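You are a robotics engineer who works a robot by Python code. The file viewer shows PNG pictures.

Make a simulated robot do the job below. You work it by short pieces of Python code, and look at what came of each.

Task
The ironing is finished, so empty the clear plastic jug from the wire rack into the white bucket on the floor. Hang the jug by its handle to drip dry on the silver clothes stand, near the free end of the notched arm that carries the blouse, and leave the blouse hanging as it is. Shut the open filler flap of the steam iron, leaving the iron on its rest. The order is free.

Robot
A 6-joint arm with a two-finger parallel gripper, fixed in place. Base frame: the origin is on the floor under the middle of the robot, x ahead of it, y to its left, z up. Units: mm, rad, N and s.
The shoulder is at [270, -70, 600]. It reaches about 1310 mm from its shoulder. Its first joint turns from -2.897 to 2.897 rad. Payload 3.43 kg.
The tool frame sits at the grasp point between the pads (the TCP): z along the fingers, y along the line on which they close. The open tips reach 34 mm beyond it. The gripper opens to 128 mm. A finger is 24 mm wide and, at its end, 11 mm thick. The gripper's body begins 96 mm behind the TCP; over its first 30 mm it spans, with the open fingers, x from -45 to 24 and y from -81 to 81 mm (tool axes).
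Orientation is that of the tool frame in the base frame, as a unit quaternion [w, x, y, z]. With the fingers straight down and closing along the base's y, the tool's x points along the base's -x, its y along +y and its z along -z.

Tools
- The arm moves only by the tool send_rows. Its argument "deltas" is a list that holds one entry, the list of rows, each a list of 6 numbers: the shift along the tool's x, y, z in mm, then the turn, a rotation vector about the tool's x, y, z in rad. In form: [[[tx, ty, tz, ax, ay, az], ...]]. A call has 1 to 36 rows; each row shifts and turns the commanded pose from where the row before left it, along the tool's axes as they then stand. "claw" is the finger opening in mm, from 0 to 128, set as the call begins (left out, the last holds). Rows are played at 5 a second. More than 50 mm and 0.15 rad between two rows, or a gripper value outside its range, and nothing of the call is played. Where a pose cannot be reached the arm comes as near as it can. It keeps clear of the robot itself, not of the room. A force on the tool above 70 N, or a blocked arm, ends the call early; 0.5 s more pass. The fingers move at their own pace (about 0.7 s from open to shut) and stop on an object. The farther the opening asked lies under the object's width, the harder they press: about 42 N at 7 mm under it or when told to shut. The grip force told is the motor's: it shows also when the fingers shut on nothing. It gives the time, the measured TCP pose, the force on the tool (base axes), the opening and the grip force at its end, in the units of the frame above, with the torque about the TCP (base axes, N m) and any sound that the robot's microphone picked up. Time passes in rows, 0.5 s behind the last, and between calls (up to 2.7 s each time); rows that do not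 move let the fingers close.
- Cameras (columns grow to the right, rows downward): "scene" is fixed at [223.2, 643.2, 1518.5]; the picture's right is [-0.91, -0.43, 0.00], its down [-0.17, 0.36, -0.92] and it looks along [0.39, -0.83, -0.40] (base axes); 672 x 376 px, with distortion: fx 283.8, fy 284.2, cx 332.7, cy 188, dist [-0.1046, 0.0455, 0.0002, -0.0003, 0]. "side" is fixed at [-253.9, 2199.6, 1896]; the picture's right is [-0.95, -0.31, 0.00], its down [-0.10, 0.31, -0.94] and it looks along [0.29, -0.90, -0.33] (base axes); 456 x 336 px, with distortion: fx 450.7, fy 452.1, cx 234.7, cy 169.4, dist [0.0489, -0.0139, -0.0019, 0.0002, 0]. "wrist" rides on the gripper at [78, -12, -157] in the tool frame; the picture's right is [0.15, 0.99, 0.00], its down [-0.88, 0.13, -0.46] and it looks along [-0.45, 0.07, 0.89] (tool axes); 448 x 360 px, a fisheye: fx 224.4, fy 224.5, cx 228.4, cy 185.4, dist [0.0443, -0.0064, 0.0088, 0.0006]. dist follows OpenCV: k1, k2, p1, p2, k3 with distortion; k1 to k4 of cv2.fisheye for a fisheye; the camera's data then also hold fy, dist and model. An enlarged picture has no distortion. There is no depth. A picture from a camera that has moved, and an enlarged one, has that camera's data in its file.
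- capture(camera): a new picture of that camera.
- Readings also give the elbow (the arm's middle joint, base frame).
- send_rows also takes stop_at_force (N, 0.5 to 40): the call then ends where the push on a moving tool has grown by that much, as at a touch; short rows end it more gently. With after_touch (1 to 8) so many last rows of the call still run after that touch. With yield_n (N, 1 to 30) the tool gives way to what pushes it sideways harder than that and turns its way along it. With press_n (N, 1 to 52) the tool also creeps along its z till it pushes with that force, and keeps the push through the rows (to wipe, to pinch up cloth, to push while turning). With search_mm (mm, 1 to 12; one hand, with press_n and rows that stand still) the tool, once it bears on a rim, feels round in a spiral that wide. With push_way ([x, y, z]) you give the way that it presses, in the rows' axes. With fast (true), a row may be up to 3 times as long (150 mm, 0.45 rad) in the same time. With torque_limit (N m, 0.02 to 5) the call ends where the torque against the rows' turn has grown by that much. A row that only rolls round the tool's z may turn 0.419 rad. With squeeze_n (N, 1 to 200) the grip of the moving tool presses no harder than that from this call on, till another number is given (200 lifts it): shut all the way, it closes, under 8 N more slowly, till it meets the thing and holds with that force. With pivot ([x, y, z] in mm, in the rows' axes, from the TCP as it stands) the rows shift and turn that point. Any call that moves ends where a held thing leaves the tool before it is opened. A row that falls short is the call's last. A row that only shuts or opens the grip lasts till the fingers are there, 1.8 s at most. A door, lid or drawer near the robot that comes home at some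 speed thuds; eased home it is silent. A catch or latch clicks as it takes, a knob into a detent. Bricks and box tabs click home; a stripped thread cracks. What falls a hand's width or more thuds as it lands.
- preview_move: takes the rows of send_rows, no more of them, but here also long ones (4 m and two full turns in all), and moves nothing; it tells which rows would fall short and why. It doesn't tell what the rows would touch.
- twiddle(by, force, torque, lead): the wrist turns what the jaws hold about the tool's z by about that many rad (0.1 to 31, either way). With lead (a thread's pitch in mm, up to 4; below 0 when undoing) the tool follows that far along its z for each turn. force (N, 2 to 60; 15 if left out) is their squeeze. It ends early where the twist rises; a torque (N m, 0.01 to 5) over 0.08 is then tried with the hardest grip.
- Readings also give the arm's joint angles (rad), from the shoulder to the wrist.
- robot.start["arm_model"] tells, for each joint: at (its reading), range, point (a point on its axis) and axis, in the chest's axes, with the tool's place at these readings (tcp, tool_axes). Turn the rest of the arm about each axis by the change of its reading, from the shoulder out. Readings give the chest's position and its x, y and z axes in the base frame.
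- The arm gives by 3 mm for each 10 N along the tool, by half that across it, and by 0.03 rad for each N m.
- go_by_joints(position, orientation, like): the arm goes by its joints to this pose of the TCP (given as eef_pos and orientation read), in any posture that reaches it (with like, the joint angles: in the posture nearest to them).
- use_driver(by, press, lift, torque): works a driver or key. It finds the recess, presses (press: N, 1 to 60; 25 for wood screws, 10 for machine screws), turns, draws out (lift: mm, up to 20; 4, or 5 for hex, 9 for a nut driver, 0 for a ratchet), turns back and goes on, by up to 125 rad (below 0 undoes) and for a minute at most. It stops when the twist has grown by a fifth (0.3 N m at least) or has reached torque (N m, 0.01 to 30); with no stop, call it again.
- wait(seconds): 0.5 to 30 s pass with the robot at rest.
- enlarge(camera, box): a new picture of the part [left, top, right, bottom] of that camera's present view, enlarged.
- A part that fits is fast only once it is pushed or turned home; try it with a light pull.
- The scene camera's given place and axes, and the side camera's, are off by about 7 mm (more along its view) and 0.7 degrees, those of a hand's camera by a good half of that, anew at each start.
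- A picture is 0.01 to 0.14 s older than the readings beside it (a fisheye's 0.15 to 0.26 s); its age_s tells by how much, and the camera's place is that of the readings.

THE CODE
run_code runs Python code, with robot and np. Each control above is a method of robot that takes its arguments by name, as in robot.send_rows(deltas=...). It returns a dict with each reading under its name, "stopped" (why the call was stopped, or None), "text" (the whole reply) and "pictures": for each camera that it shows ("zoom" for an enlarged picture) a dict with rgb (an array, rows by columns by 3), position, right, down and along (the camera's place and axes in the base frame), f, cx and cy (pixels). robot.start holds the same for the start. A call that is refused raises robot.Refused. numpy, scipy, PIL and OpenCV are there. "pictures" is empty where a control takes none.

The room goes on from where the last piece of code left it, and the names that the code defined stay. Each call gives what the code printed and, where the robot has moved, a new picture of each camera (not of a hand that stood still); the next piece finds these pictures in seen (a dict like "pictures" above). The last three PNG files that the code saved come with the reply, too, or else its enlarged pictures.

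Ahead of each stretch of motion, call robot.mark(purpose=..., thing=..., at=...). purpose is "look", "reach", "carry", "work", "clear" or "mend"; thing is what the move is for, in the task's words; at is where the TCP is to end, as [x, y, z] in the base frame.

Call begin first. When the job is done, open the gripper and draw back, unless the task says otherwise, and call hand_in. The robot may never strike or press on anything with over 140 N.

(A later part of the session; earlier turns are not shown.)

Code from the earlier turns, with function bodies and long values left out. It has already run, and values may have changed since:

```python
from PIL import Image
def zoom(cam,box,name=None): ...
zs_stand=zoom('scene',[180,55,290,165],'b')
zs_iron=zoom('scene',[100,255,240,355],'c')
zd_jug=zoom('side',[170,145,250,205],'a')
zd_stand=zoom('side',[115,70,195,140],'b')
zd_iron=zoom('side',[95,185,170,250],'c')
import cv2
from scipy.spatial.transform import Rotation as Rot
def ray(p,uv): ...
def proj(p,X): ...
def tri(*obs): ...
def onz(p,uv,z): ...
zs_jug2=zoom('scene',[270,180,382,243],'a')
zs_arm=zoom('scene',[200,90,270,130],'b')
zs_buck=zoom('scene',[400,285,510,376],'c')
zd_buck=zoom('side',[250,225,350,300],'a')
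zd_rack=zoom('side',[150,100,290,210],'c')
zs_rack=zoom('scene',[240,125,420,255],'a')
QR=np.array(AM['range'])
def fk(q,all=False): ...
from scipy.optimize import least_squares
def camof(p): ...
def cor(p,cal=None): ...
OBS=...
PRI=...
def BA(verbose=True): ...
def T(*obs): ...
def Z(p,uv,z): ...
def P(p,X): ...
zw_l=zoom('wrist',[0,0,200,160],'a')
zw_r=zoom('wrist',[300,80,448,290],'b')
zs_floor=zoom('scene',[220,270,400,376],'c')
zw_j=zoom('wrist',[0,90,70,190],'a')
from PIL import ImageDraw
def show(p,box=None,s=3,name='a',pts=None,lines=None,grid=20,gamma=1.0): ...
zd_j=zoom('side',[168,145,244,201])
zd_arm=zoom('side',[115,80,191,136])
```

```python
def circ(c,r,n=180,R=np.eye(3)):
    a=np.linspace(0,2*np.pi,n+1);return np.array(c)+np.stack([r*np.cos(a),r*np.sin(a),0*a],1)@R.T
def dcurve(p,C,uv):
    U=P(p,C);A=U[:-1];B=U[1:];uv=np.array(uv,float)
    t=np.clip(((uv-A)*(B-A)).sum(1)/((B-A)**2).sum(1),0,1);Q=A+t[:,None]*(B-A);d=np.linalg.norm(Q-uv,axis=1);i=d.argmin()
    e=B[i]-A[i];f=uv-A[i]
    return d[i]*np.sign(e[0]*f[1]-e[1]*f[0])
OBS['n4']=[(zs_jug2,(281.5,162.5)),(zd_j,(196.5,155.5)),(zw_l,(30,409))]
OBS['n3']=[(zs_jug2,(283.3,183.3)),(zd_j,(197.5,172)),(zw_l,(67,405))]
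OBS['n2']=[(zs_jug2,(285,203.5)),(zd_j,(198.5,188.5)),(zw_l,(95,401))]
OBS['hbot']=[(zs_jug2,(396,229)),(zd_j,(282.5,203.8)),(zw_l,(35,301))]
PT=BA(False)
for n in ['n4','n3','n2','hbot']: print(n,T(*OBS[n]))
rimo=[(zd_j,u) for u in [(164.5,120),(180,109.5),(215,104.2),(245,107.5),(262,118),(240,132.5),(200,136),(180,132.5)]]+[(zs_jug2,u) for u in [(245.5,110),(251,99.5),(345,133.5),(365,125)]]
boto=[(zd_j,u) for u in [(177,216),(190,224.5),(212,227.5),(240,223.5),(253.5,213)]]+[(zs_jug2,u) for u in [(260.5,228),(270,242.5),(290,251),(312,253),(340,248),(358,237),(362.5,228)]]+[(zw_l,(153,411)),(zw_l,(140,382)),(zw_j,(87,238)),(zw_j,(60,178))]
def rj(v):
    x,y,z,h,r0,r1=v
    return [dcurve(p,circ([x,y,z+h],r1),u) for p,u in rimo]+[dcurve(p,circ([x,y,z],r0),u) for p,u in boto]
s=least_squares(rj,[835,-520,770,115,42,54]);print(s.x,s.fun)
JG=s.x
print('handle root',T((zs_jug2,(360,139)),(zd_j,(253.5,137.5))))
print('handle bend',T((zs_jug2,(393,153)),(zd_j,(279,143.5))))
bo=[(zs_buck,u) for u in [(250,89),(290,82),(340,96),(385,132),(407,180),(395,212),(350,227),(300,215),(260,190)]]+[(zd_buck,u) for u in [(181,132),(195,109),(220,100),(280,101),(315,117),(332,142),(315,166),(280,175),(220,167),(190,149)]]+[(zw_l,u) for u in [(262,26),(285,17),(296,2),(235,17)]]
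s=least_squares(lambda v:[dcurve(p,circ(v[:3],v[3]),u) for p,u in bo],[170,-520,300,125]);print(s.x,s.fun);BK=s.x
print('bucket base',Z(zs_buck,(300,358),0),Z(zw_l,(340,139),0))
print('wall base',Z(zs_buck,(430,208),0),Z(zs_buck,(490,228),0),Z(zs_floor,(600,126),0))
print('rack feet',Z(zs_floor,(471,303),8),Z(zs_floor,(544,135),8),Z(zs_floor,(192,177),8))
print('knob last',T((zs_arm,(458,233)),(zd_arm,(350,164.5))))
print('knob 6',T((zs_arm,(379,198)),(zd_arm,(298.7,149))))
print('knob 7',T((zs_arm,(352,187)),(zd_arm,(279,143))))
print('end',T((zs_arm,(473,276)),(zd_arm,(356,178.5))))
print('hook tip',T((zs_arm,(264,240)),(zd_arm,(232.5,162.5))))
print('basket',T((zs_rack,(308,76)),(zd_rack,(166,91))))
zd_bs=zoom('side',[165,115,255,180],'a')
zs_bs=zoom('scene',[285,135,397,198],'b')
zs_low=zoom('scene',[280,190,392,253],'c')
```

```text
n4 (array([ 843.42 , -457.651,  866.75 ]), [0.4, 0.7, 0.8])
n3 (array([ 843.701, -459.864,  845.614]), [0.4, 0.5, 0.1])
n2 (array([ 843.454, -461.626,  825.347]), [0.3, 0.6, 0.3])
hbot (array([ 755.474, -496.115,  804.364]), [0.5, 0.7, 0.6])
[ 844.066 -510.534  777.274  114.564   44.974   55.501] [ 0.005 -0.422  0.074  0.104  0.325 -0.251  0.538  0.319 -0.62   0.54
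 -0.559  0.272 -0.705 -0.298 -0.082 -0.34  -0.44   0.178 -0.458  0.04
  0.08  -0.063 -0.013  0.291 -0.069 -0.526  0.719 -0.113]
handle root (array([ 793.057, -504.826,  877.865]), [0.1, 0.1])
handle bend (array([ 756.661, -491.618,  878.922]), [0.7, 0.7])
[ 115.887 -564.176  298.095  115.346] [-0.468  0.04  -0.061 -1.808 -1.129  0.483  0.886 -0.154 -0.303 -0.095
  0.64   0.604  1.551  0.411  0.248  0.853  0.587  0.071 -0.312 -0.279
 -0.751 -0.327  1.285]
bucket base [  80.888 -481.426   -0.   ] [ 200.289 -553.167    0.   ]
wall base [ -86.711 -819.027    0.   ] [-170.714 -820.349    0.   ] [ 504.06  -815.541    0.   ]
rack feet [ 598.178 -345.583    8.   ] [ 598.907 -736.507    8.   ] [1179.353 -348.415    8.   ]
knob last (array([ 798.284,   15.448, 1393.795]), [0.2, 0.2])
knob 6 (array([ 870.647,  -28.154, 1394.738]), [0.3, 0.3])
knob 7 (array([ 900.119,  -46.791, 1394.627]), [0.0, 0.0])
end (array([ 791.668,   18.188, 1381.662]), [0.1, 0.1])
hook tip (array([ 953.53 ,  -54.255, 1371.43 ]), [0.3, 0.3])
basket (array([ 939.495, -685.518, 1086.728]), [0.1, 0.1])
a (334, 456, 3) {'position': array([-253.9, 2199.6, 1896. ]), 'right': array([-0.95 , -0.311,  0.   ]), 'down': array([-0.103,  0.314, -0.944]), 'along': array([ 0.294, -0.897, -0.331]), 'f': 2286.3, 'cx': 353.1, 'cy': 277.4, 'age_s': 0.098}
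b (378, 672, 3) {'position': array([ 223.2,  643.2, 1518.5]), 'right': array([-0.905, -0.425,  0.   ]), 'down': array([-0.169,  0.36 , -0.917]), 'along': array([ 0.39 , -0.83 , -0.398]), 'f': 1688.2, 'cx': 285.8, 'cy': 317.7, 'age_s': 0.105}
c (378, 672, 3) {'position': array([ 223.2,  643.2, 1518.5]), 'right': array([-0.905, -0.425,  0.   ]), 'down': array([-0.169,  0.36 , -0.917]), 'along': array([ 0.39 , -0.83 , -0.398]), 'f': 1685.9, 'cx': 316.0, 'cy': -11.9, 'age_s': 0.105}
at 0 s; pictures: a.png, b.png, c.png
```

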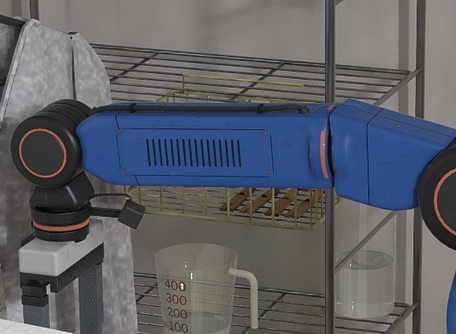

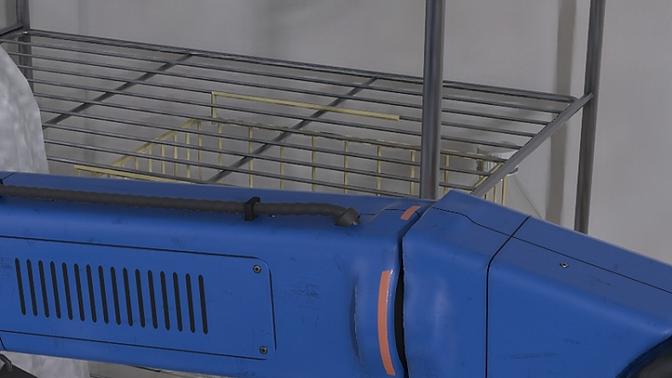

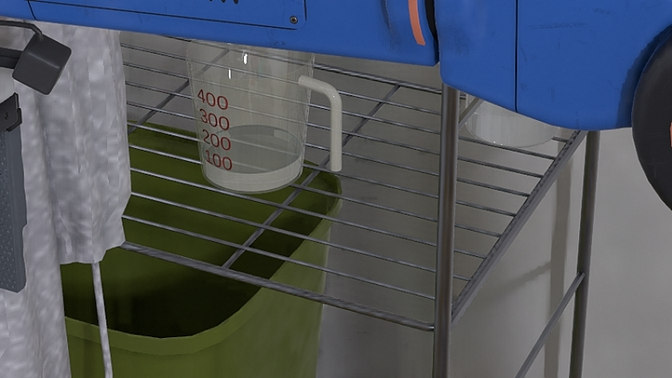

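```python
def ony(p,uv,y):
    o,d=ray(cor(p),uv);return o+d*(y-o[1])/d[1]
print('cuff',T((zs_low,(125,240)),(zw_j,(352,284))),T((zs_low,(131,195)),(zw_j,(265,295))),T((zs_low,(100,262)),(zw_j,(440,300))))
print('shelf front',T((zs_low,(436,328)),(zw_l,(145,120))))
print('basket',T((zs_bs,(213,93)),(zd_bs,(184,76))),T((zs_bs,(399,117)),(zd_bs,(304,86))),T((zs_bs,(75,166)),(zd_bs,(128,97))))
for y in (-360,-400,-440):print('basket bottom front',ony(zd_bs,(310,230),y),ony(zd_bs,(140,212),y))
print('stack corner',T((zs_iron,(255,167)),(zd_iron,(218,47))),T((zs_iron,(255,167)),(zd_rack,(53,234))))
print('rod top',T((zs_stand,(17,211)),(zd_stand,(56,189))))
print('bottle',T((zs_low,(510,122)),(zd_jug,(378,172))))
zs_bl=zoom('scene',[160,120,320,320],'a')
zd_st=zoom('side',[100,160,260,300],'b')
zw_bl=zoom('wrist',[10,110,150,280],'c')
```

```text
cuff (array([ 852.319, -313.43 ,  810.725]), [0.2, 0.2]) (array([ 843.278, -308.516,  854.866]), [1.6, 1.6]) (array([ 853.24 , -275.989,  811.328]), [1.1, 1.1])
shelf front (array([ 606.665, -358.975,  774.675]), [1.7, 1.7])
basket (array([ 893.445, -602.871, 1115.348]), [0.9, 0.9]) (array([ 726.327, -617.69 , 1111.628]), [0.7, 0.7]) (array([ 829.524, -275.457, 1165.497]), [8.4, 8.4])
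basket bottom front [ 628.727 -360.     998.474] [ 858.047 -360.     998.209]
basket bottom front [ 642.534 -400.     984.471] [ 875.44  -400.     984.201]
basket bottom front [ 656.341 -440.     970.467] [ 892.832 -440.     970.193]
stack corner (array([ 859.046,  392.403, 1020.166]), [14.4, 14.4]) (array([ 645.34 ,  475.789, 1176.931]), [0.1, 0.1])
rod top (array([1026.266,  185.568, 1400.708]), [0.4, 0.4])
bottle (array([ 673.815, -722.412,  758.994]), [1.9, 1.9])
a (378, 672, 3) {'position': array([ 223.2,  643.2, 1518.5]), 'right': array([-0.905, -0.425,  0.   ]), 'down': array([-0.169,  0.36 , -0.917]), 'along': array([ 0.39 , -0.83 , -0.398]), 'f': 512.6, 'cx': 511.1, 'cy': 127.4, 'age_s': 0.105}
b (334, 456, 3) {'position': array([-253.9, 2199.6, 1896. ]), 'right': array([-0.95 , -0.311,  0.   ]), 'down': array([-0.103,  0.314, -0.944]), 'along': array([ 0.294, -0.897, -0.331]), 'f': 1081.4, 'cx': 358.6, 'cy': 22.3, 'age_s': 0.098}
c (448, 448, 3) {'position': array([ 744.4,  -63.5, 1084.3]), 'right': array([-0.146,  0.989,  0.   ]), 'down': array([0.881, 0.13 , 0.455]), 'along': array([ 0.45 ,  0.067, -0.89 ]), 'f': 397.9, 'cx': 587.6, 'cy': 195.3, 'age_s': 0.19}
at 0 s; pictures: a.png, b.png, c.png
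```

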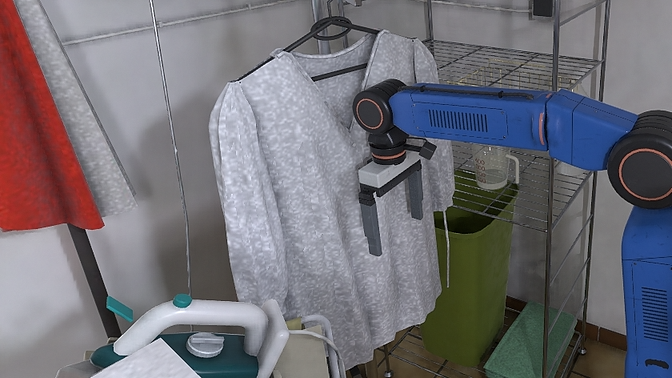

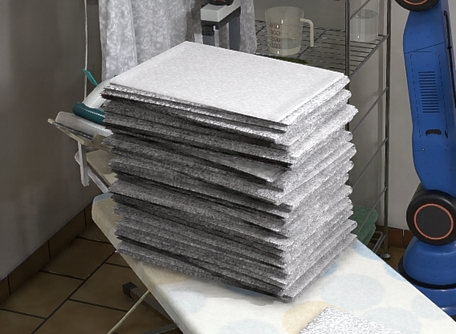

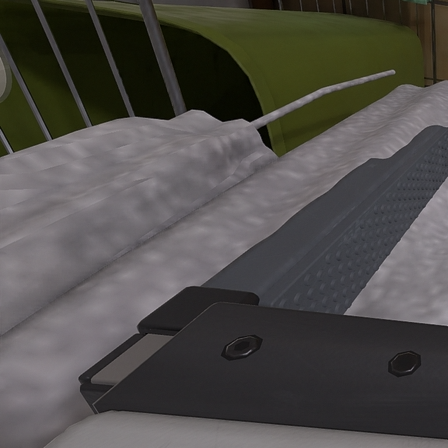

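```python
from scipy.interpolate import CubicSpline, PchipInterpolator
from scipy.spatial.transform import RotationSpline
rad=np.radians
def Rq(q): return Rot.from_quat([q[1],q[2],q[3],q[0]]).as_matrix()
def Rz(a): return Rot.from_euler('z',a,degrees=True).as_matrix()
def Ry(a): return Rot.from_euler('y',a,degrees=True).as_matrix()
def toolR(az,pitch,roll=0):
    z=np.array([np.cos(rad(az))*np.cos(rad(pitch)),np.sin(rad(az))*np.cos(rad(pitch)),-np.sin(rad(pitch))])
    x=np.array([np.cos(rad(az))*np.sin(rad(pitch)),np.sin(rad(az))*np.sin(rad(pitch)),np.cos(rad(pitch))])
    return np.stack([x,np.cross(z,x),z],1)@Rz(roll)
LAST=robot.start
def cur(): return np.array(LAST['eef_pos'],float),Rq(LAST['orientation'])
def qcur(): return np.array(LAST['joint angles'],float)
idx=[0,1,3,4,5,6]
def ik(p,R,q):
    q=q.copy()
    for _ in range(60):
        pp,RR,pts,axs=fk(q,True)
        e=np.r_[(p-pp)/300,Rot.from_matrix(R@RR.T).as_rotvec()]
        if np.linalg.norm(e)<1e-4:break
        J=np.array([np.r_[np.cross(axs[i],pp-pts[i])/300,axs[i]] for i in idx]).T
        dq=np.linalg.solve(J.T@J+1e-4*np.eye(6),J.T@e);dq*=min(1,.3/np.abs(dq).max());q[idx]+=dq
    return q,np.linalg.norm(e)
def retime(f,v=40,w=.12,ramp=3,N=400):
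    u=np.linspace(0,1,N);ps=[f(a) for a in u]
    ds=[max(np.linalg.norm(b[0]-a[0])/v,Rot.from_matrix(a[1].T@b[1]).magnitude()/w,1e-9) for a,b in zip(ps,ps[1:])]
    s=np.r_[0,np.cumsum(ds)];n=1
    while True:
        k=np.arange(n);sp=np.minimum(1,np.minimum((k+.7)/(ramp+.7),(n-1-k+.7)/(ramp+.7)))
        if sp.sum()>=s[-1]:break
        n+=1
    return [f(np.interp(x,s,u)) for x in np.cumsum(sp)/sp.sum()*s[-1]]
def spline(W):
    d=[max(np.linalg.norm(np.array(b[0])-a[0]),300*Rot.from_matrix(a[1].T@b[1]).magnitude()) for a,b in zip(W,W[1:])]
    t=np.r_[0,np.cumsum(d)];t/=t[-1]
    cs=PchipInterpolator(t,np.array([w[0] for w in W],float));rs=RotationSpline(t,Rot.from_matrix([w[1] for w in W]))
    return lambda u:(cs(u),rs(u).as_matrix())
def path(W,start=None,**k): return retime(spline([start or cur()]+W),**k)
def rows(ps,start=None):
    p,R=start or cur();out=[]
    for p2,R2 in ps:
        out.append([float(x) for x in np.r_[R.T@(p2-p),Rot.from_matrix(R.T@R2).as_rotvec()]]);p,R=p2,R2
    return out
def dseg(X,a,b):
    a=np.array(a,float);b=np.array(b,float);t=np.clip((X-a)@(b-a)/((b-a)@(b-a)),0,1);return np.linalg.norm(X-a-t[:,None]*(b-a),axis=1)
def dbox(X,lo,hi):
    d=np.maximum(np.array(lo)-X,X-np.array(hi));return np.linalg.norm(np.maximum(d,0),axis=1)+np.minimum(d.max(1),0)
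stack=np.array([Z(zd_st,u,1177) for u in [(187,41),(343,73),(281,121),(103,85)]]);print(stack)
def dprism(X,poly,z0,z1):
    d2=np.array([-cv2.pointPolygonTest(poly[:,:2].astype(np.float32),(float(x[0]),float(x[1])),True) for x in X]);dz=np.maximum(z0-X[:,2],X[:,2]-z1)
    return np.hypot(np.maximum(d2,0),np.maximum(dz,0))+np.minimum(np.maximum(d2,dz),0)
ENV={'post':lambda X:dseg(X,[598,-346,0],[598,-346,1850])-9,
 'rackside':lambda X:dbox(X,[592,-740,0],[604,-346,1850]),
 'shelf':lambda X:dbox(X,[598,-740,768],[1180,-345,777]),
 'basket':lambda X:dbox(X,[620,-700,980],[930,-370,1115]),
 'shelf2':lambda X:dbox(X,[598,-740,1100],[1180,-345,1118]),
 'sleeve':lambda X:dseg(X,[885,-290,830],[865,-275,1200])-45,
 'blouse':lambda X:dbox((X-[945,-72,0])@Rz(149),[-45,-290,500],[45,270,1290]),
 'greenbin':lambda X:dbox(X,[790,-730,150],[1150,-340,640]),
 'wall':lambda X:X[:,1]+815,
 'bucket':lambda X:np.hypot(np.hypot(X[:,0]-116,X[:,1]+564)-112,np.maximum(X[:,2]-298,0))-4,
 'column':lambda X:dseg(X,[270,-71,0],[270,-71,600])-110,
 'standarm':lambda X:dseg(X,[795,16,1384],[1018,-115,1384])-12,
 'rod':lambda X:dseg(X,[1026,185,800],[1026,185,1400])-40,
 'stack':lambda X:dprism(X,stack,800,1177)-20,
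 'board':lambda X:dprism(X,np.array([[650,200],[850,130],[1020,420],[500,1000],[200,600]]),700,900)}
def boxpts(lo,hi,n=(3,5,3)): return np.stack(np.meshgrid(*[np.linspace(a,b,k) for a,b,k in zip(lo,hi,n)]),-1).reshape(-1,3)
def tube(a,b,r,n=8):
    a=np.array(a,float);b=np.array(b,float);z=(b-a)/np.linalg.norm(b-a);R=Rot.align_vectors([z],[[0,0,1]])[0].as_matrix()
    return np.vstack([circ(a+(b-a)*t,r,12,R) for t in np.linspace(0,1,n)])
def grippts(op): return np.vstack([boxpts([-12,-op/2-12,-96],[12,op/2+12,34],(2,2,8)),boxpts([-45,-81,-150],[24,81,-96],(3,9,4)),boxpts([55,-32,-195],[105,10,-140],(2,2,2)),tube([0,0,-150],[0,0,-250],42,4)])
JUGP=np.vstack([circ([0,0,z],45+10.5*z/114.6,24) for z in (0,38,76,114.6)]+[[[94,0,27],[94,0,100]]])
def check(ps,q=None,op=30,G=None,every=4,skip=()):
    q=qcur() if q is None else q;worst={}
    for i,(p,R) in enumerate(ps):
        q2,e=ik(p,R,q);dq=np.abs(q2-q).max();q=q2;_,_,pts,axs=fk(q,True)
        parts={'grip':p+grippts(op)@R.T,'arm':np.vstack([tube(pts[5]-45*axs[5],pts[5]+45*axs[5],42,3),tube(pts[4],pts[5],50,10),tube(pts[3]-60*axs[3],pts[3]+60*axs[3],65,3)])}
        if G is not None: parts['jug']=p+(G[0]+JUGP@G[1].T)@R.T
        for a,X in parts.items():
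            for b,f in ENV.items():
                if b in skip: continue
                d=f(X).min()
                if d<worst.get((a,b),(70,))[0]:worst[(a,b)]=(round(d),i)
        m=np.minimum(q-QR[:,0],QR[:,1]-q)[idx].min()
        if i%every==0 or i==len(ps)-1 or m<.05 or e>1e-3: print(i,p.round(),q[idx].round(2),'margin %.2f dq %.2f'%(m,dq),'ERR' if e>1e-3 else '')
    print(worst);return q
# jug frame: origin at base centre, x toward the handle, z up
Jp=JG[:3].copy();JR=Rz(170.7)
Rg=toolR(-75,10);bar=Jp+JR@[89.7,0,44];pg=bar-10*Rg[:,2]
G=(Rg.T@(Jp-pg),Rg.T@JR)
pre=pg-125*Rg[:,2]
A=path([(np.array([745,-200,875.]),(Rot.from_matrix(cur()[1])*Rot.from_rotvec(.6*Rot.from_matrix(cur()[1].T@Rg).as_rotvec())).as_matrix()),(pre,Rg)],w=.13)
qa=check(A)
B=path([(pg,Rg)],start=A[-1]);qb=check(B,qa)
def jugpose(pt_world,pt_jug,haz,tilt,G_=None):
    g=G_ or G;RJ=Rz(haz)@Ry(-tilt);o=np.array(pt_world,float)-RJ@np.array(pt_jug,float);R=RJ@g[1].T;return o-R@g[0],R
O=[0,0,0];LIP=[-55.5,0,114.6]
WC=[jugpose([842,-503,800],O,170.7,0),jugpose([808,-415,806],O,169,0),jugpose([735,-320,806],O,162,0),jugpose([655,-235,785],O,145,0),jugpose([545,-235,680],O,115,0),jugpose([400,-350,540],O,92,0),jugpose([125,-530,400],LIP,78,35)]
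C=path(WC,start=(pg,Rg),v=42);print(len(C));qc=check(C,qb,10,G,3)
Dp=path([jugpose([123,-538,350],LIP,78,62),jugpose([121,-545,335],LIP,78,90),jugpose([120,-550,335],LIP,78,118)],start=C[-1]);qd=check(Dp,qc,10,G,3)
```

```text
[[ 642.713  475.916 1177.   ]
 [ 311.776  533.205 1177.   ]
 [ 339.991  754.288 1177.   ]
 [ 681.538  714.983 1177.   ]]
0 [820. -53. 924.] [-0.04  0.03  1.62 -0.01  1.5   0.02] margin 0.50 dq 0.01 
4 [790. -89. 908.] [-0.09  0.05  1.66 -0.26  1.61 -0.2 ] margin 0.39 dq 0.08 
8 [ 760. -151.  888.] [-0.13  0.03  1.81 -0.61  1.62 -0.48] margin 0.38 dq 0.09 
12 [ 739. -227.  869.] [-0.12 -0.02  2.04 -0.99  1.5  -0.72] margin 0.50 dq 0.10 
16 [ 724. -328.  851.] [ 0.04 -0.08  2.3  -1.48  1.26 -0.86] margin 0.27 dq 0.14 
19 [ 721. -368.  845.] [ 0.15 -0.09  2.37 -1.71  1.15 -0.86] margin 0.19 dq 0.03 
{('grip', 'blouse'): (-11, 2), ('arm', 'blouse'): (11, 0), ('grip', 'shelf'): (50, 19), ('grip', 'sleeve'): (63, 17), ('grip', 'post'): (41, 19), ('grip', 'rackside'): (47, 19)}
0 [ 723. -374.  844.] [ 0.16 -0.08  2.37 -1.72  1.14 -0.86] margin 0.19 dq 0.01 
4 [ 747. -466.  827.] [ 0.36  0.02  2.31 -1.89  1.   -0.78] margin 0.26 dq 0.05 
6 [ 753. -487.  823.] [ 0.4   0.04  2.29 -1.93  0.98 -0.76] margin 0.28 dq 0.01 
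{('grip', 'post'): (23, 2), ('grip', 'rackside'): (27, 4), ('grip', 'shelf'): (18, 6), ('grip', 'sleeve'): (51, 5), ('grip', 'blouse'): (-9, 3), ('grip', 'basket'): (28, 5), ('arm', 'blouse'): (26, 6), ('arm', 'post'): (66, 6)}
30
0 [ 753. -485.  831.] [ 0.4   0.03  2.28 -1.91  0.97 -0.78] margin 0.29 dq 0.02 
3 [ 727. -411.  851.] [ 0.25 -0.07  2.33 -1.76  1.09 -0.87] margin 0.23 dq 0.08 
6 [ 664. -306.  852.] [-0.03 -0.16  2.42 -1.51  1.37 -0.9 ] margin 0.14 dq 0.11 
9 [ 604. -200.  841.] [-0.32 -0.12  2.42 -1.18  1.74 -0.78] margin 0.15 dq 0.12 
12 [ 553. -156.  794.] [-0.35  0.01  2.4  -0.85  1.9  -0.53] margin 0.11 dq 0.10 
15 [ 504. -148.  713.] [-0.24  0.16  2.46 -0.58  1.84 -0.27] margin 0.11 dq 0.08 
17 [ 464. -188.  655.] [-0.07  0.26  2.54 -0.55  1.7  -0.15] margin 0.03 dq 0.09 
18 [ 445. -213.  630.] [ 0.03  0.31  2.57 -0.58  1.63 -0.11] margin -0.01 dq 0.10 
19 [ 425. -239.  605.] [ 0.13  0.36  2.6  -0.62  1.55 -0.09] margin -0.04 dq 0.10 
20 [ 400. -260.  581.] [ 0.23  0.41  2.63 -0.67  1.47 -0.07] margin -0.07 dq 0.10 
21 [ 373. -278.  556.] [ 0.33  0.46  2.66 -0.72  1.38 -0.07] margin -0.10 dq 0.10 
22 [ 344. -296.  533.] [ 0.44  0.5   2.69 -0.79  1.3  -0.09] margin -0.12 dq 0.11 
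23 [ 314. -313.  511.] [ 0.56  0.54  2.71 -0.88  1.23 -0.11] margin -0.15 dq 0.12 
24 [ 283. -329.  490.] [ 0.69  0.58  2.73 -0.98  1.17 -0.15] margin -0.16 dq 0.13 
25 [ 250. -343.  471.] [ 0.82  0.62  2.73 -1.08  1.13 -0.19] margin -0.17 dq 0.14 
26 [ 216. -357.  452.] [ 0.96  0.66  2.73 -1.19  1.11 -0.24] margin -0.16 dq 0.14 
27 [ 190. -366.  440.] [ 1.06  0.68  2.72 -1.26  1.1  -0.28] margin -0.15 dq 0.10 
28 [ 174. -371.  432.] [ 1.13  0.7   2.71 -1.3   1.1  -0.31] margin -0.14 dq 0.06 
29 [ 167. -374.  429.] [ 1.15  0.71  2.7  -1.31  1.1  -0.32] margin -0.14 dq 0.03 
{('grip', 'post'): (20, 3), ('grip', 'rackside'): (23, 3), ('grip', 'shelf'): (26, 0), ('grip', 'basket'): (8, 1), ('grip', 'sleeve'): (50, 1), ('grip', 'blouse'): (-9, 2), ('arm', 'post'): (0, 25), ('arm', 'blouse'): (27, 0), ('jug', 'shelf'): (8, 0), ('jug', 'basket'): (59, 4), ('jug', 'sleeve'): (33, 5), ('jug', 'blouse'): (0, 7), ('jug', 'post'): (50, 13), ('jug', 'rackside'): (58, 12), ('grip', 'column'): (60, 24), ('arm', 'rackside'): (3, 25), ('arm', 'shelf2'): (19, 25), ('arm', 'shelf'): (27, 24), ('arm', 'basket'): (27, 25), ('jug', 'bucket'): (10, 29)}
0 [ 167. -375.  430.] [ 1.16  0.7   2.7  -1.31  1.1  -0.35] margin -0.13 dq 0.03 
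1 [ 166. -378.  432.] [ 1.17  0.68  2.69 -1.29  1.09 -0.44] margin -0.12 dq 0.08 
2 [ 165. -384.  435.] [ 1.2   0.66  2.67 -1.26  1.09 -0.57] margin -0.10 dq 0.14 
3 [ 163. -393.  439.] [ 1.23  0.63  2.63 -1.21  1.09 -0.76] margin -0.07 dq 0.19 
4 [ 161. -403.  445.] [ 1.26  0.61  2.6  -1.16  1.1  -0.95] margin -0.03 dq 0.19 
5 [ 158. -415.  451.] [ 1.29  0.59  2.55 -1.11  1.11 -1.13] margin 0.01 dq 0.19 
6 [ 155. -428.  459.] [ 1.32  0.58  2.51 -1.06  1.14 -1.32] margin 0.06 dq 0.19 
9 [ 144. -478.  484.] [ 1.4   0.58  2.34 -0.94  1.28 -1.83] margin 0.23 dq 0.16 
12 [ 133. -533.  496.] [ 1.46  0.66  2.15 -0.87  1.45 -2.26] margin 0.41 dq 0.14 
15 [ 127. -561.  499.] [ 1.48  0.71  2.06 -0.85  1.53 -2.44] margin 0.48 dq 0.02 
{('jug', 'bucket'): (6, 2), ('arm', 'wall'): (62, 15), ('grip', 'wall'): (66, 15)}
at 0 s; pictures: none, as the robot has not moved
```

```python
def slerp(Ra,Rb,t): return Ra@Rot.from_rotvec(t*Rot.from_matrix(Ra.T@Rb).as_rotvec()).as_matrix()
R0=cur()[1]
A=path([(np.array([745,-95,910.]),slerp(R0,Rg,.2)),(np.array([705,-225,875.]),slerp(R0,Rg,.7)),(pre,Rg)],w=.13)
check([cur()]);qa=check(A)
def wp(az,r,z,ta):
    R=toolR(ta,10);return np.array([270+r*np.cos(rad(az)),-71+r*np.sin(rad(az)),z])+251*R[:,2],R
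WC=[jugpose([842,-503,794],O,170.7,0),jugpose([806,-420,800],O,169,0),jugpose([722,-328,802],O,161,0),jugpose([650,-240,790],O,146,0),jugpose([540,-250,755],O,126,0),wp(-10,355,828,-133),wp(-40,325,850,-150),wp(-57,385,720,-172),jugpose([128,-535,400],LIP,62,38)]
C=path(WC,start=(pg,Rg),v=42);print(len(C));qc=check(C,qb,10,G,3)
Dp=path([jugpose([125,-538,362],LIP,66,62),jugpose([121,-543,340],LIP,74,90),jugpose([120,-548,335],LIP,78,116)],start=C[-1]);qd=check(Dp,qc,10,G,3)
print(robot.preview_move(deltas=[rows(A)])['text'])
```

```text
0 [822. -52. 926.] [-0.04  0.03  1.62 -0.    1.49  0.04] margin 0.51 dq 0.00 
{('grip', 'blouse'): (-10, 0), ('arm', 'blouse'): (11, 0)}
0 [817. -54. 925.] [-0.04  0.03  1.63 -0.01  1.5   0.02] margin 0.50 dq 0.01 
4 [745. -95. 910.] [-0.09 -0.03  1.75 -0.26  1.61 -0.2 ] margin 0.40 dq 0.08 
8 [ 717. -151.  894.] [-0.14 -0.05  1.88 -0.6   1.63 -0.48] margin 0.37 dq 0.09 
12 [ 705. -218.  877.] [-0.14 -0.08  2.09 -0.98  1.53 -0.72] margin 0.47 dq 0.10 
16 [ 714. -323.  854.] [ 0.03 -0.1   2.31 -1.47  1.27 -0.87] margin 0.25 dq 0.15 
19 [ 721. -368.  845.] [ 0.15 -0.09  2.37 -1.71  1.15 -0.86] margin 0.19 dq 0.04 
{('grip', 'blouse'): (-7, 0), ('arm', 'blouse'): (14, 0), ('grip', 'shelf'): (50, 19), ('grip', 'post'): (41, 19), ('grip', 'sleeve'): (65, 19), ('grip', 'rackside'): (47, 19)}
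34
0 [ 752. -484.  830.] [ 0.4   0.03  2.28 -1.91  0.98 -0.78] margin 0.29 dq 0.02 
3 [ 722. -406.  845.] [ 0.24 -0.07  2.35 -1.76  1.1  -0.86] margin 0.22 dq 0.08 
6 [ 650. -308.  848.] [-0.02 -0.17  2.44 -1.5   1.38 -0.89] margin 0.12 dq 0.11 
9 [ 596. -199.  841.] [-0.33 -0.13  2.43 -1.17  1.75 -0.78] margin 0.14 dq 0.12 
12 [ 513. -170.  810.] [-0.35 -0.09  2.46 -0.85  1.93 -0.56] margin 0.08 dq 0.10 
15 [ 469. -243.  788.] [-0.06 -0.07  2.51 -0.87  1.87 -0.52] margin 0.06 dq 0.13 
18 [ 416. -347.  789.] [ 0.32 -0.09  2.52 -1.07  1.74 -0.63] margin 0.04 dq 0.12 
19 [ 382. -368.  796.] [ 0.43 -0.13  2.54 -1.12  1.72 -0.66] margin 0.03 dq 0.11 
20 [ 345. -386.  802.] [ 0.55 -0.16  2.54 -1.16  1.69 -0.7 ] margin 0.02 dq 0.12 
21 [ 309. -402.  806.] [ 0.68 -0.16  2.54 -1.2   1.68 -0.71] margin 0.03 dq 0.13 
22 [ 282. -413.  792.] [ 0.79 -0.1   2.53 -1.19  1.67 -0.65] margin 0.03 dq 0.11 
23 [ 262. -421.  758.] [ 0.87 -0.01  2.55 -1.17  1.65 -0.54] margin 0.02 dq 0.11 
24 [ 247. -426.  720.] [ 0.94  0.09  2.55 -1.15  1.62 -0.44] margin 0.01 dq 0.10 
25 [ 236. -428.  681.] [ 0.99  0.18  2.55 -1.11  1.58 -0.36] margin 0.01 dq 0.10 
26 [ 229. -428.  641.] [ 1.03  0.27  2.54 -1.06  1.52 -0.35] margin 0.02 dq 0.09 
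27 [ 223. -426.  600.] [ 1.07  0.35  2.54 -1.03  1.45 -0.38] margin 0.03 dq 0.08 
28 [ 218. -423.  563.] [ 1.09  0.42  2.53 -1.    1.38 -0.43] margin 0.03 dq 0.07 
29 [ 215. -418.  527.] [ 1.12  0.48  2.53 -0.98  1.31 -0.49] margin 0.04 dq 0.07 
30 [ 212. -411.  491.] [ 1.14  0.55  2.52 -0.96  1.25 -0.55] margin 0.04 dq 0.07 
33 [ 211. -398.  438.] [ 1.17  0.66  2.51 -0.92  1.16 -0.63] margin 0.06 dq 0.02 
{('grip', 'post'): (16, 3), ('grip', 'rackside'): (20, 3), ('grip', 'shelf'): (26, 0), ('grip', 'basket'): (16, 1), ('grip', 'sleeve'): (50, 1), ('grip', 'blouse'): (-7, 2), ('arm', 'post'): (31, 22), ('arm', 'blouse'): (27, 0), ('jug', 'shelf'): (8, 0), ('jug', 'basket'): (63, 6), ('jug', 'sleeve'): (43, 5), ('jug', 'blouse'): (12, 7), ('jug', 'post'): (32, 15), ('jug', 'rackside'): (36, 15), ('arm', 'rackside'): (34, 22), ('arm', 'shelf'): (62, 23), ('jug', 'bucket'): (14, 33)}
0 [ 210. -399.  439.] [ 1.17  0.66  2.5  -0.92  1.16 -0.66] margin 0.06 dq 0.03 
3 [ 195. -412.  453.] [ 1.25  0.61  2.47 -0.89  1.17 -1.01] margin 0.09 dq 0.16 
6 [ 170. -442.  474.] [ 1.35  0.57  2.4  -0.87  1.23 -1.48] margin 0.17 dq 0.16 
9 [ 145. -487.  491.] [ 1.42  0.59  2.28 -0.87  1.33 -1.93] margin 0.29 dq 0.14 
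12 [ 131. -539.  499.] [ 1.46  0.67  2.13 -0.85  1.47 -2.31] margin 0.44 dq 0.10 
14 [ 128. -553.  499.] [ 1.47  0.69  2.09 -0.86  1.51 -2.4 ] margin 0.48 dq 0.03 
{('jug', 'bucket'): (13, 1)}
every row is in reach
at 0 s; pictures: scene, wrist, side
```

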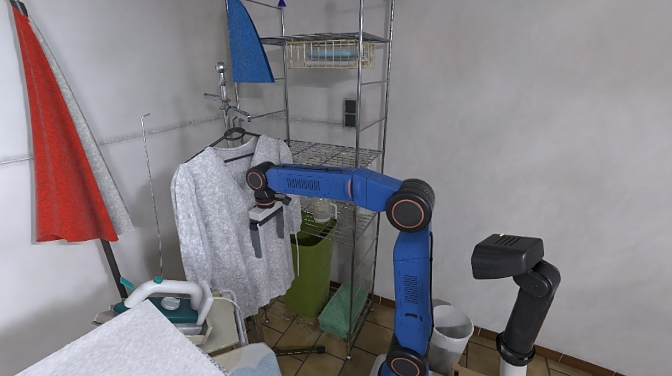

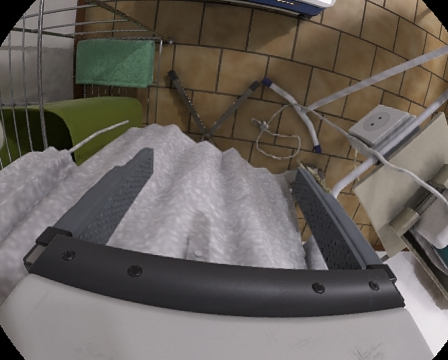

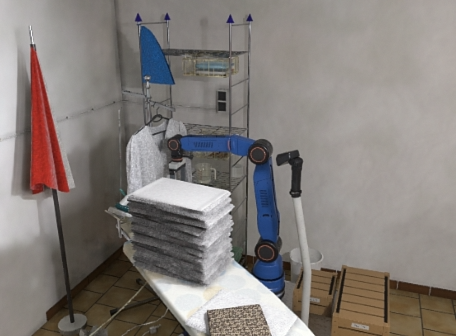

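```python
hp=jugpose([820,1,1390],[77,0,88],239,60)
qh=check([hp],np.array([0,0.1,.9,-.3,1.3,-1.])[[0,1,0,2,3,4,5]],10,G)
assert np.minimum(qh-QR[:,0],QR[:,1]-qh)[idx].min()>.1
def go(ps,**k):
    global LAST
    r=rows(ps)
    for i in range(0,len(r),36):
        LAST=robot.send_rows(deltas=[r[i:i+36]],**k)
        if LAST['stopped']:break
    print(LAST['text']);p,R=cur();print('err',p-ps[-1][0],Rot.from_matrix(R@ps[-1][1].T).as_rotvec())
    return LAST
robot.mark(purpose='reach',thing='clear plastic jug',at=[float(x) for x in pre])
go(A,claw=32);
```

```text
0 [ 789.  -33. 1383.] [-0.42 -0.11  1.07 -0.8   1.37 -3.5 ] margin -0.50 dq 2.50 
{('grip', 'standarm'): (16, 0), ('jug', 'blouse'): (52, 0), ('jug', 'standarm'): (10, 0)}
Traceback (most recent call last):
  File "code15", line 3, in <module>
    assert np.minimum(qh-QR[:,0],QR[:,1]-qh)[idx].min()>.1
           ^^^^^^^^^^^^^^^^^^^^^^^^^^^^^^^^^^^^^^^^^^^^^^^
AssertionError
at 0 s; pictures: none, as the robot has not moved
```

```python
def mkG(az,pitch):
    R=toolR(az,pitch);p=bar-10*R[:,2];return (R.T@(Jp-p),R.T@JR)
for az,pi in [(-75,10),(-70,15),(-65,20)]:
  for t in (0,30,45,60,70):
    hp=jugpose([820,1,1390],[77,0,88],239,t,mkG(az,pi));hp2=jugpose([770,31,1390],[77,0,88],239,t,mkG(az,pi))
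    q,e=ik(*hp,np.array([-.4,-.1,0,1.07,-.8,1.37,2.8]));q2,e=ik(*hp2,q);print(az,pi,t,q[idx].round(2),q2[idx].round(2))
print('flap tip',T((zs_iron,(154,97)),(zd_iron,(166,23))),'hinge',T((zs_iron,(201,127)),(zd_iron,(189,54))))
print('cord root',T((zs_iron,(497,155)),(zw_r,(374,274))))
zd_fl=zoom('side',[95,185,150,225]);show(zd_fl,[150,0,330,200],4,'a',gamma=.8)
zs_fl2=zoom('scene',[110,268,160,305]);show(zs_fl2,None,1.5,'b',grid=50)
```

```text
-75 10 0 [-0.31 -0.3   1.47 -0.67  0.71  3.76] [-0.47 -0.36  1.51 -0.84  0.83  3.9 ]
-75 10 30 [-0.34 -0.23  1.27 -0.65  1.05  3.23] [-0.5  -0.28  1.31 -0.78  1.16  3.33]
-75 10 45 [-0.38 -0.17  1.17 -0.71  1.22  3.  ] [-0.53 -0.22  1.21 -0.83  1.32  3.09]
-75 10 60 [-0.42 -0.11  1.07 -0.8   1.37  2.78] [-0.57 -0.16  1.11 -0.9   1.47  2.86]
-75 10 70 [-0.45 -0.08  1.   -0.88  1.46  2.63] [-0.6  -0.12  1.05 -0.97  1.55  2.7 ]
-70 15 0 [-0.23 -0.29  1.41 -0.37  0.76  3.49] [-0.39 -0.35  1.45 -0.56  0.84  3.65]
-70 15 30 [-0.3  -0.18  1.17 -0.5   1.17  3.09] [-0.45 -0.24  1.21 -0.62  1.25  3.2 ]
-70 15 45 [-0.35 -0.11  1.04 -0.61  1.36  2.9 ] [-0.5  -0.17  1.09 -0.71  1.44  2.99]
-70 15 60 [-0.41 -0.04  0.92 -0.74  1.53  2.7 ] [-0.55 -0.1   0.98 -0.83  1.61  2.77]
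-70 15 70 [-0.44  0.    0.85 -0.84  1.62  2.55] [-0.58 -0.05  0.91 -0.93  1.7   2.62]
-65 20 0 [-0.16 -0.26  1.34 -0.12  0.85  3.26] [-0.3  -0.33  1.38 -0.29  0.9   3.41]
-65 20 30 [-0.26 -0.13  1.05 -0.37  1.31  2.98] [-0.4  -0.19  1.1  -0.49  1.37  3.08]
-65 20 45 [-0.32 -0.05  0.9  -0.53  1.52  2.81] [-0.46 -0.11  0.96 -0.62  1.58  2.89]
-65 20 60 [-0.39  0.04  0.75 -0.7   1.7   2.61] [-0.52 -0.02  0.82 -0.78  1.75  2.68]
-65 20 70 [-0.43  0.1   0.66 -0.83  1.79  2.45] [-0.55  0.04  0.75 -0.9   1.85  2.53]
flap tip (array([ 915.318,  405.443, 1054.758]), [0.0, 0.0]) hinge (array([ 902.661,  391.606, 1020.275]), [1.6, 1.6])
cord root (array([818.408, 244.608, 904.267]), [5.8, 5.8])
None (334, 456, 3) {'position': array([-253.9, 2199.6, 1896. ]), 'right': array([-0.95 , -0.311,  0.   ]), 'down': array([-0.103,  0.314, -0.944]), 'along': array([ 0.294, -0.897, -0.331]), 'f': 3767.9, 'cx': 1162.9, 'cy': -129.7, 'age_s': 0.098}
None (378, 672, 3) {'position': array([ 223.2,  643.2, 1518.5]), 'right': array([-0.905, -0.425,  0.   ]), 'down': array([-0.169,  0.36 , -0.917]), 'along': array([ 0.39 , -0.83 , -0.398]), 'f': 2637.5, 'cx': 2267.4, 'cy': -772.9, 'age_s': 0.105}
at 0 s; pictures: a.png, b.png
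```

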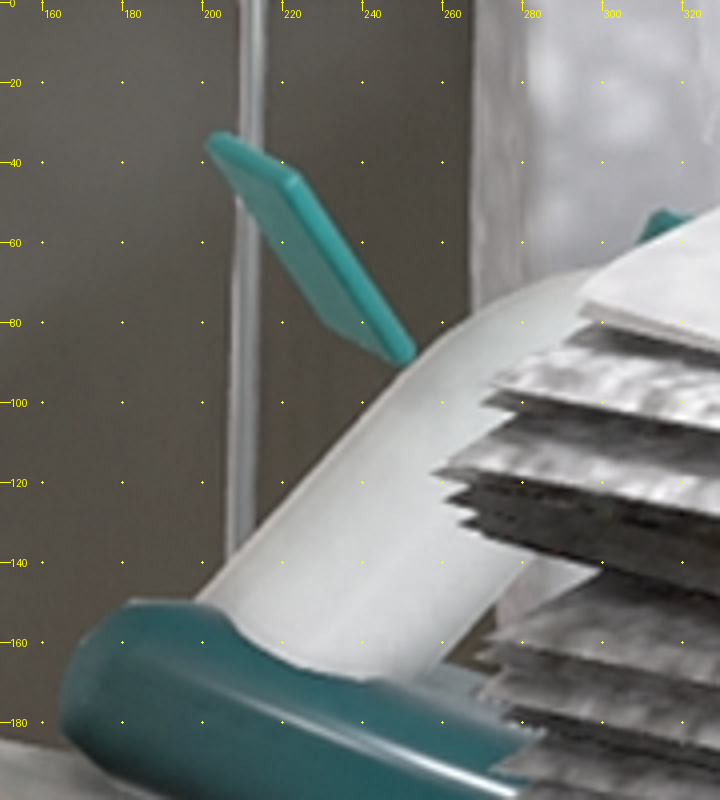

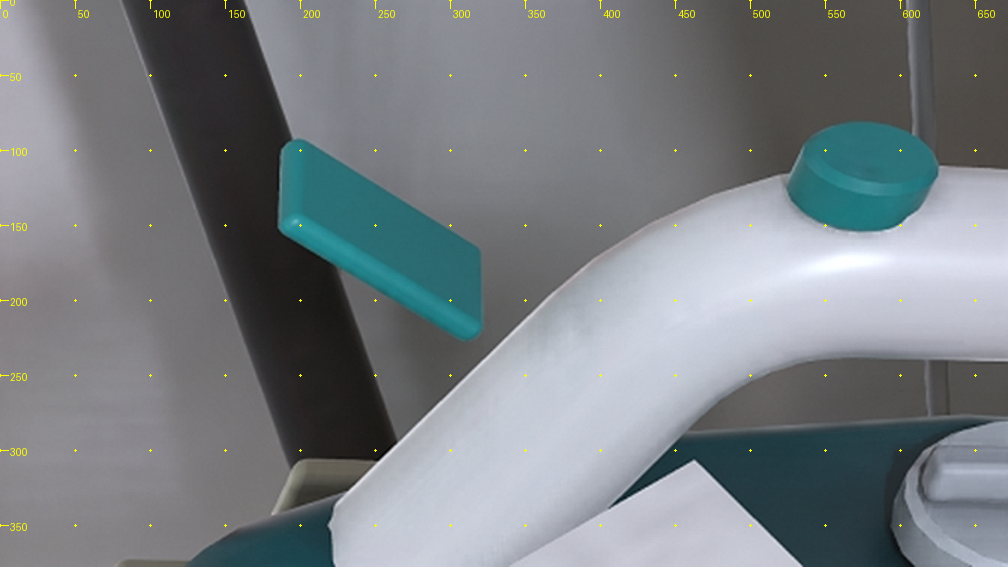

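```python
def go(ps,**k):
    global LAST
    r=rows(ps)
    for i in range(0,len(r),36):
        LAST=robot.send_rows(deltas=[r[i:i+36]],**k)
        if LAST['stopped']:break
    print(LAST['text']);p,R=cur();print('err',p-ps[-1][0],Rot.from_matrix(R@ps[-1][1].T).as_rotvec())
    return LAST
Rg=toolR(-75.5,14);pg=bar-10*Rg[:,2];G=mkG(-75.5,14);pre=pg-110*Rg[:,2]+[4,0,0]
for hz,t in [(239,50),(246,50),(239,60)]:
    print(hz,t,ik(*jugpose([770,31,1390],[77,0,88],hz,t),np.array([-.4,-.1,0,1.07,-.8,1.37,2.8]))[0][idx])
A=path([(np.array([750,-100,912.]),slerp(R0,Rg,.2)),(np.array([712,-230,880.]),slerp(R0,Rg,.7)),(pre,Rg)],w=.13)
qa=check(A)
robot.mark(purpose='reach',thing='clear plastic jug',at=[float(x) for x in pre])
go(A,claw=32);
```

```text
239 50 [-0.562 -0.168  1.122 -0.875  1.46   3.015]
246 50 [-0.494 -0.2    1.148 -0.745  1.351  2.902]
239 60 [-0.587 -0.128  1.062 -0.941  1.548  2.86 ]
0 [817. -54. 925.] [-0.04  0.03  1.62 -0.01  1.5   0.02] margin 0.50 dq 0.01 
4 [ 750. -100.  912.] [-0.07 -0.03  1.74 -0.25  1.6  -0.23] margin 0.40 dq 0.08 
8 [ 723. -156.  897.] [-0.12 -0.04  1.86 -0.58  1.62 -0.52] margin 0.39 dq 0.08 
12 [ 712. -223.  882.] [-0.12 -0.08  2.05 -0.94  1.51 -0.77] margin 0.50 dq 0.09 
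16 [ 722. -335.  859.] [ 0.07 -0.1   2.26 -1.41  1.21 -0.95] margin 0.30 dq 0.14 
19 [ 730. -383.  850.] [ 0.19 -0.09  2.32 -1.64  1.07 -0.95] margin 0.25 dq 0.03 
{('grip', 'blouse'): (-13, 18), ('arm', 'blouse'): (13, 0), ('grip', 'shelf'): (53, 19), ('grip', 'sleeve'): (50, 19), ('grip', 'post'): (33, 19), ('grip', 'rackside'): (38, 19)}
time: 5.2
eef_pos: [729.1, -383.1, 852.0]
orientation: [0.375, 0.623, -0.484, 0.487]
contact_force: [0.4, -0.5, -0.3]
torque: [-0.01, 0.0, 0.0]
opening: 31.9
grasp_force: 0.0
joint angles: [0.188, -0.099, 0.0, 2.316, -1.632, 1.073, -0.96]
elbow: [258.0, -69.0, 1175.1]
joints allow a turn about the tool's z of: [3.84, -1.92]
chest position: [270.9, -1.5, 598.0]
chest axes: [[1.0, 0.0, -0.0014], [0.0, 1.0, 0.0009], [0.0014, -0.0009, 1.0]]
err [-1.292  0.211  1.695] [ 0.004 -0.003 -0.   ]
at 5 s; pictures: scene, wrist, side
```

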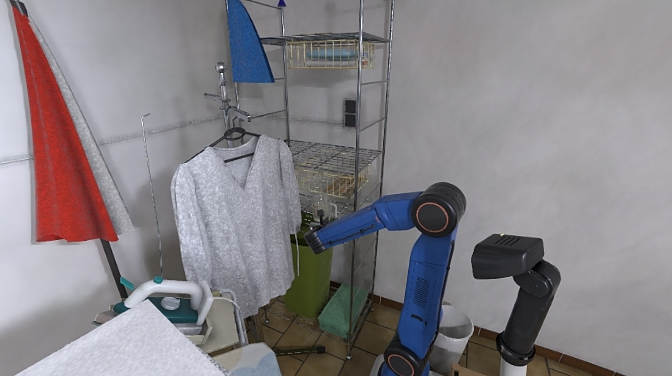

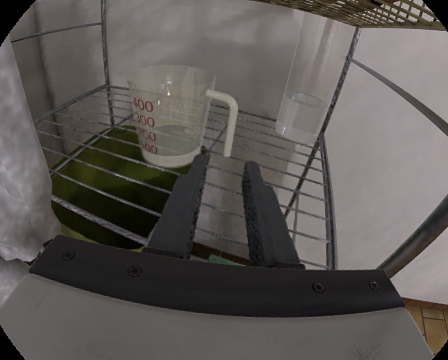

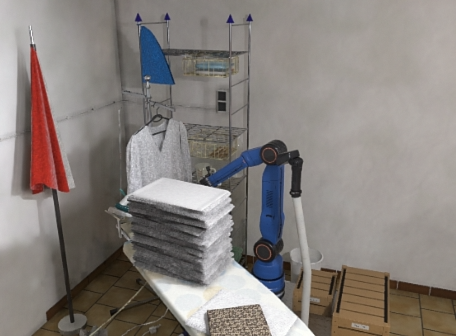

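```python
W1=seen['wrist'];P1=cur()
zw1=zoom('wrist',[120,50,280,210])
def juglines(o,R):
    L=[circ([0,0,0],45),circ([0,0,114.6],55.5),np.array([[52,0,101],[80,0,101],[89.7,0,92],[89.7,0,27]])]
    return [o+l@R.T for l in L]
def fingerlines(op=None):
    p,R=cur();op=op or LAST['opening']
    return [p+np.array([[12,s*op/2,-60],[12,s*op/2,34],[12,s*(op/2+11),34],[-12,s*(op/2+11),34],[-12,s*op/2,34],[12,s*op/2,34]])@R.T for s in (-1,1)]
show(zw1,None,2.2,'a',lines=juglines(Jp,JR)+fingerlines(),pts=[PT['hbot'],PT['n4'],PT['n3'],PT['n2']],grid=40,gamma=.8)
zs_b0=zoom('scene',[160,100,320,320]);zs_b1=zoom('scene',[190,90,302,153],'b')
```

```text
None (448, 448, 3) {'position': array([ 704.6, -250.4,  968.5]), 'right': array([-0.95 , -0.281,  0.137]), 'down': array([-0.286,  0.606, -0.742]), 'along': array([ 0.126, -0.744, -0.656]), 'f': 526.4, 'cx': 309.3, 'cy': 385.8, 'age_s': 0.169}
None (378, 672, 3) {'position': array([ 223.2,  643.2, 1518.5]), 'right': array([-0.905, -0.425,  0.   ]), 'down': array([-0.169,  0.36 , -0.917]), 'along': array([ 0.39 , -0.83 , -0.398]), 'f': 465.7, 'cx': 495.1, 'cy': 150.3, 'age_s': 0.083}
b (378, 672, 3) {'position': array([ 223.2,  643.2, 1518.5]), 'right': array([-0.905, -0.425,  0.   ]), 'down': array([-0.169,  0.36 , -0.917]), 'along': array([ 0.39 , -0.83 , -0.398]), 'f': 1616.0, 'cx': 844.1, 'cy': 577.1, 'age_s': 0.083}
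at 5 s; pictures: a.png, b.png
```

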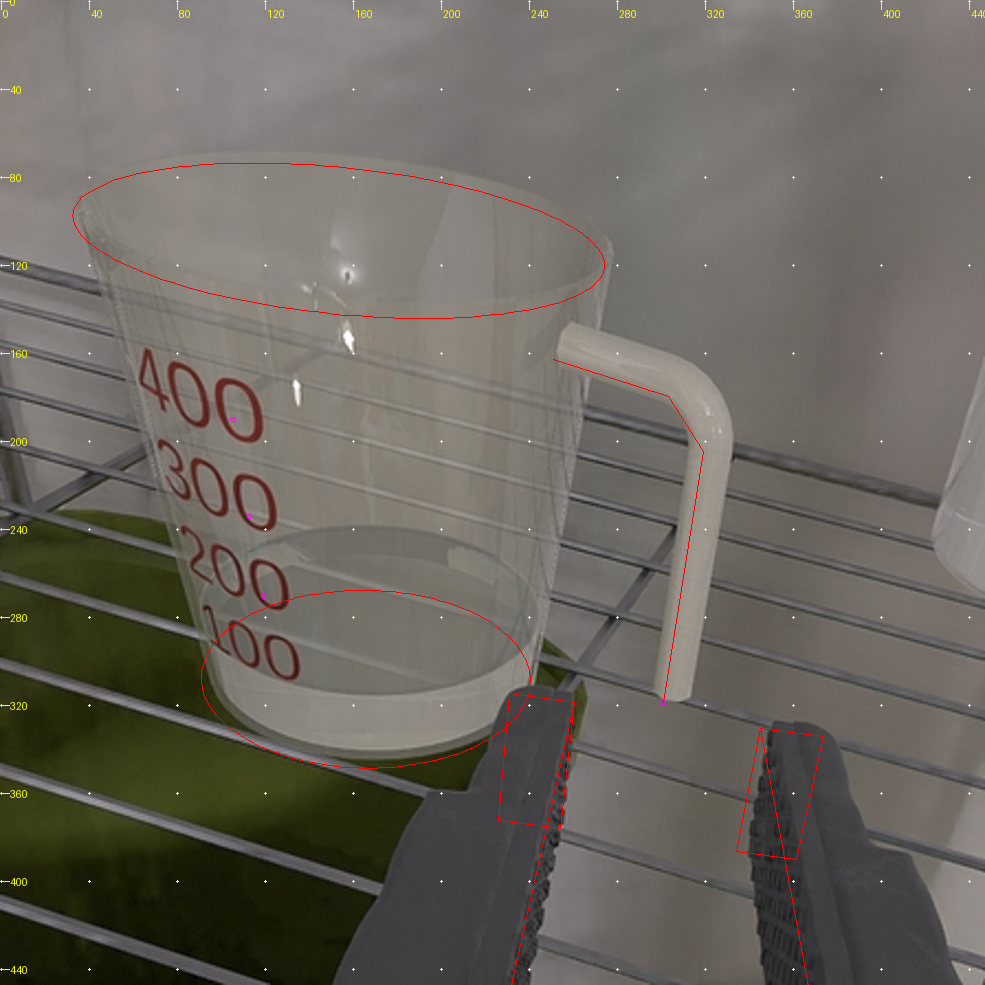

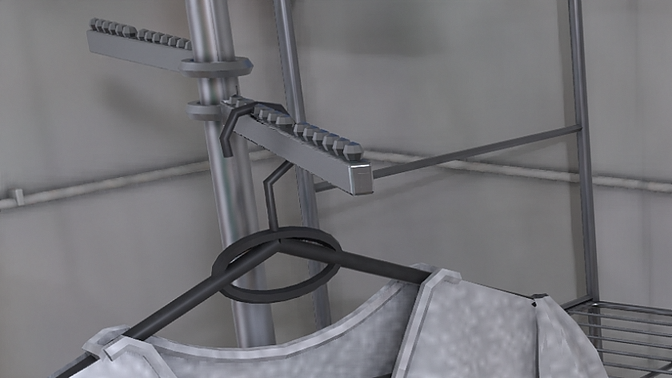

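```python
OBS['hbot'].append((zw1,(305.3,314)))
OBS['n4'].append((zw1,(108.5,186)));OBS['n3'].append((zw1,(115.5,228)));OBS['n2'].append((zw1,(122,265)))
OBS['mid']=[(zw1,(303.5,319))];PRI['mid']=(P1[0]+P1[1]@[12,0,34],None,1.)
PT=BA();
rimo+=[(zw1,u) for u in [(34.5,95),(70,73),(120,68),(180,73),(240,88),(278,115),(240,135),(200,138)]]
boto+=[(zw1,u) for u in [(95,315),(115,335),(160,345),(200,341)]]
s=least_squares(rj,JG,loss='soft_l1');print(s.x,s.fun);JG=s.x
hr=T((zs_jug2,(360,139)),(zd_j,(253.5,137.5)),(zw1,(257,154.5)));hb=T((zs_jug2,(393,153)),(zd_j,(279,143.5)),(zw1,(318,180)))
print(hr,hb,PT['hbot'])
d=PT['hbot']-JG[:3];print(np.degrees(np.arctan2(d[1],d[0])),np.hypot(*d[:2]),d[2])
```

```text
{'scene': array([-8.478,  0.944, -2.066,  0.001, -0.003, -0.001]), 'side': array([-0.271,  2.427,  0.13 , -0.003,  0.004, -0.003]), 'wrist': array([ 0.727, -2.613,  7.26 ,  0.002,  0.002,  0.001])}
wring [ 821.2   -9.3 1178.1] [ 0.2  0.2 -0.4 -0.1  0.2  0.   0.8]
ering [ 328.3   -8.8 1171.3] [-0.   0.  -0.2 -0.6 -0.7 -0.  -0.5]
sring [267.1   1.6 600. ] [ 0.1 -0.1 -0.2  0.2 -0.2 -0.   0.1]
s1 [ 722.2   -9.7 1211.7] [-0.2 -0.6  0.8  3. ]
s2 [ 729.4  -23.1 1162.7] [ 0.1  0.2 -0.3 -0.6]
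s3 [ 560.2  -16.4 1222.2] [ 0.1  0.1 -0.3 -0.3]
s4 [ 565.   -31.7 1173.7] [-0.2 -0.1  0.5  0.4]
button [ 928.7  -72.3 1069. ] [ 0.   0.1 -0.1 -0.2]
hbot [ 756.1 -499.9  803.3] [ 0.1  0.4  0.3  0.8 -0.6 -0.3 -0.8  0.1]
ball [1019.4 -118.9 1523.8] [-0.2  0.4  0.3 -0.7]
armend [ 787.2   24.4 1383.7] [ 0.  -0.2 -0.1  0.5]
racktop [ 593.8 -718.7 1630.3] [ 0.6  0.1 -1.  -0.1]
rackrung [ 592.7 -718.2 1459.7] [ 0.5  0.1 -0.7 -0.2]
cone [1176.  -738.  1820.4] [-0.5  0.3  0.6 -0.5]
tipL [822.9  17.7 892.5] [ 0.2  0.4  0.6 -0.1  0.7]
tipR [ 822.6 -121.6  892.6] [ 0.1  0.5  0.4 -0.3  0.8]
foot [ 599.4 -349.5    4.6] [-0.2  0.1 -0.2 -0.2]
cordend [ 869.4 -291.8  554.1] [-0.5  0.1 -0.4 -0.5]
towelA [ 812.7 -384.1  181.7] [ 0.5 -0.1  0.6  0.8]
towelB [ 798.1 -704.9  197.9] [ 0.3 -0.3  0.5  0.3]
restcorner [705.5 273.2 808. ] [-0.5 -0.2 -0.1 -0.5]
n4 [ 843.3 -458.8  867.9] [ 0.2 -0.5  0.4 -0.3  1.1 -0.5  0.1 -0.6]
n3 [ 844.5 -462.3  846. ] [-0.4 -0.3  0.1  0.  -0.3  0.1  0.1  0.4]
n2 [ 844.  -463.5  826.2] [-0.3 -0.3  0.2 -0.2 -0.   0.1  0.1  0.3]
mid [ 739.  -418.   855.9] [ 0.2  0.3  0.9 -0.2  0.5]
[ 843.471 -509.993  779.488  113.752   45.242   55.565] [ 0.102 -0.41   0.039  0.008  0.105 -0.227  0.602  0.396 -0.823  0.738
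 -0.994 -0.04   0.089 -0.874  0.669  0.434 -0.521  0.28   0.043 -0.085
 -0.477  0.323  0.553  0.187 -0.787 -0.488 -0.687  0.042  0.182  0.087
  0.115  0.34  -0.273 -0.977  0.084 -1.229  0.706  2.383  0.726 -0.193]
(array([ 791.968, -503.584,  880.053]), [0.2, 0.7, 0.6]) (array([ 758.646, -496.855,  877.951]), [1.0, 0.6, 0.5]) [ 756.074 -499.934  803.263]
173.43421582408217 87.97431270044933 23.775266001969385
at 5 s; pictures: none, as the robot has not moved
```

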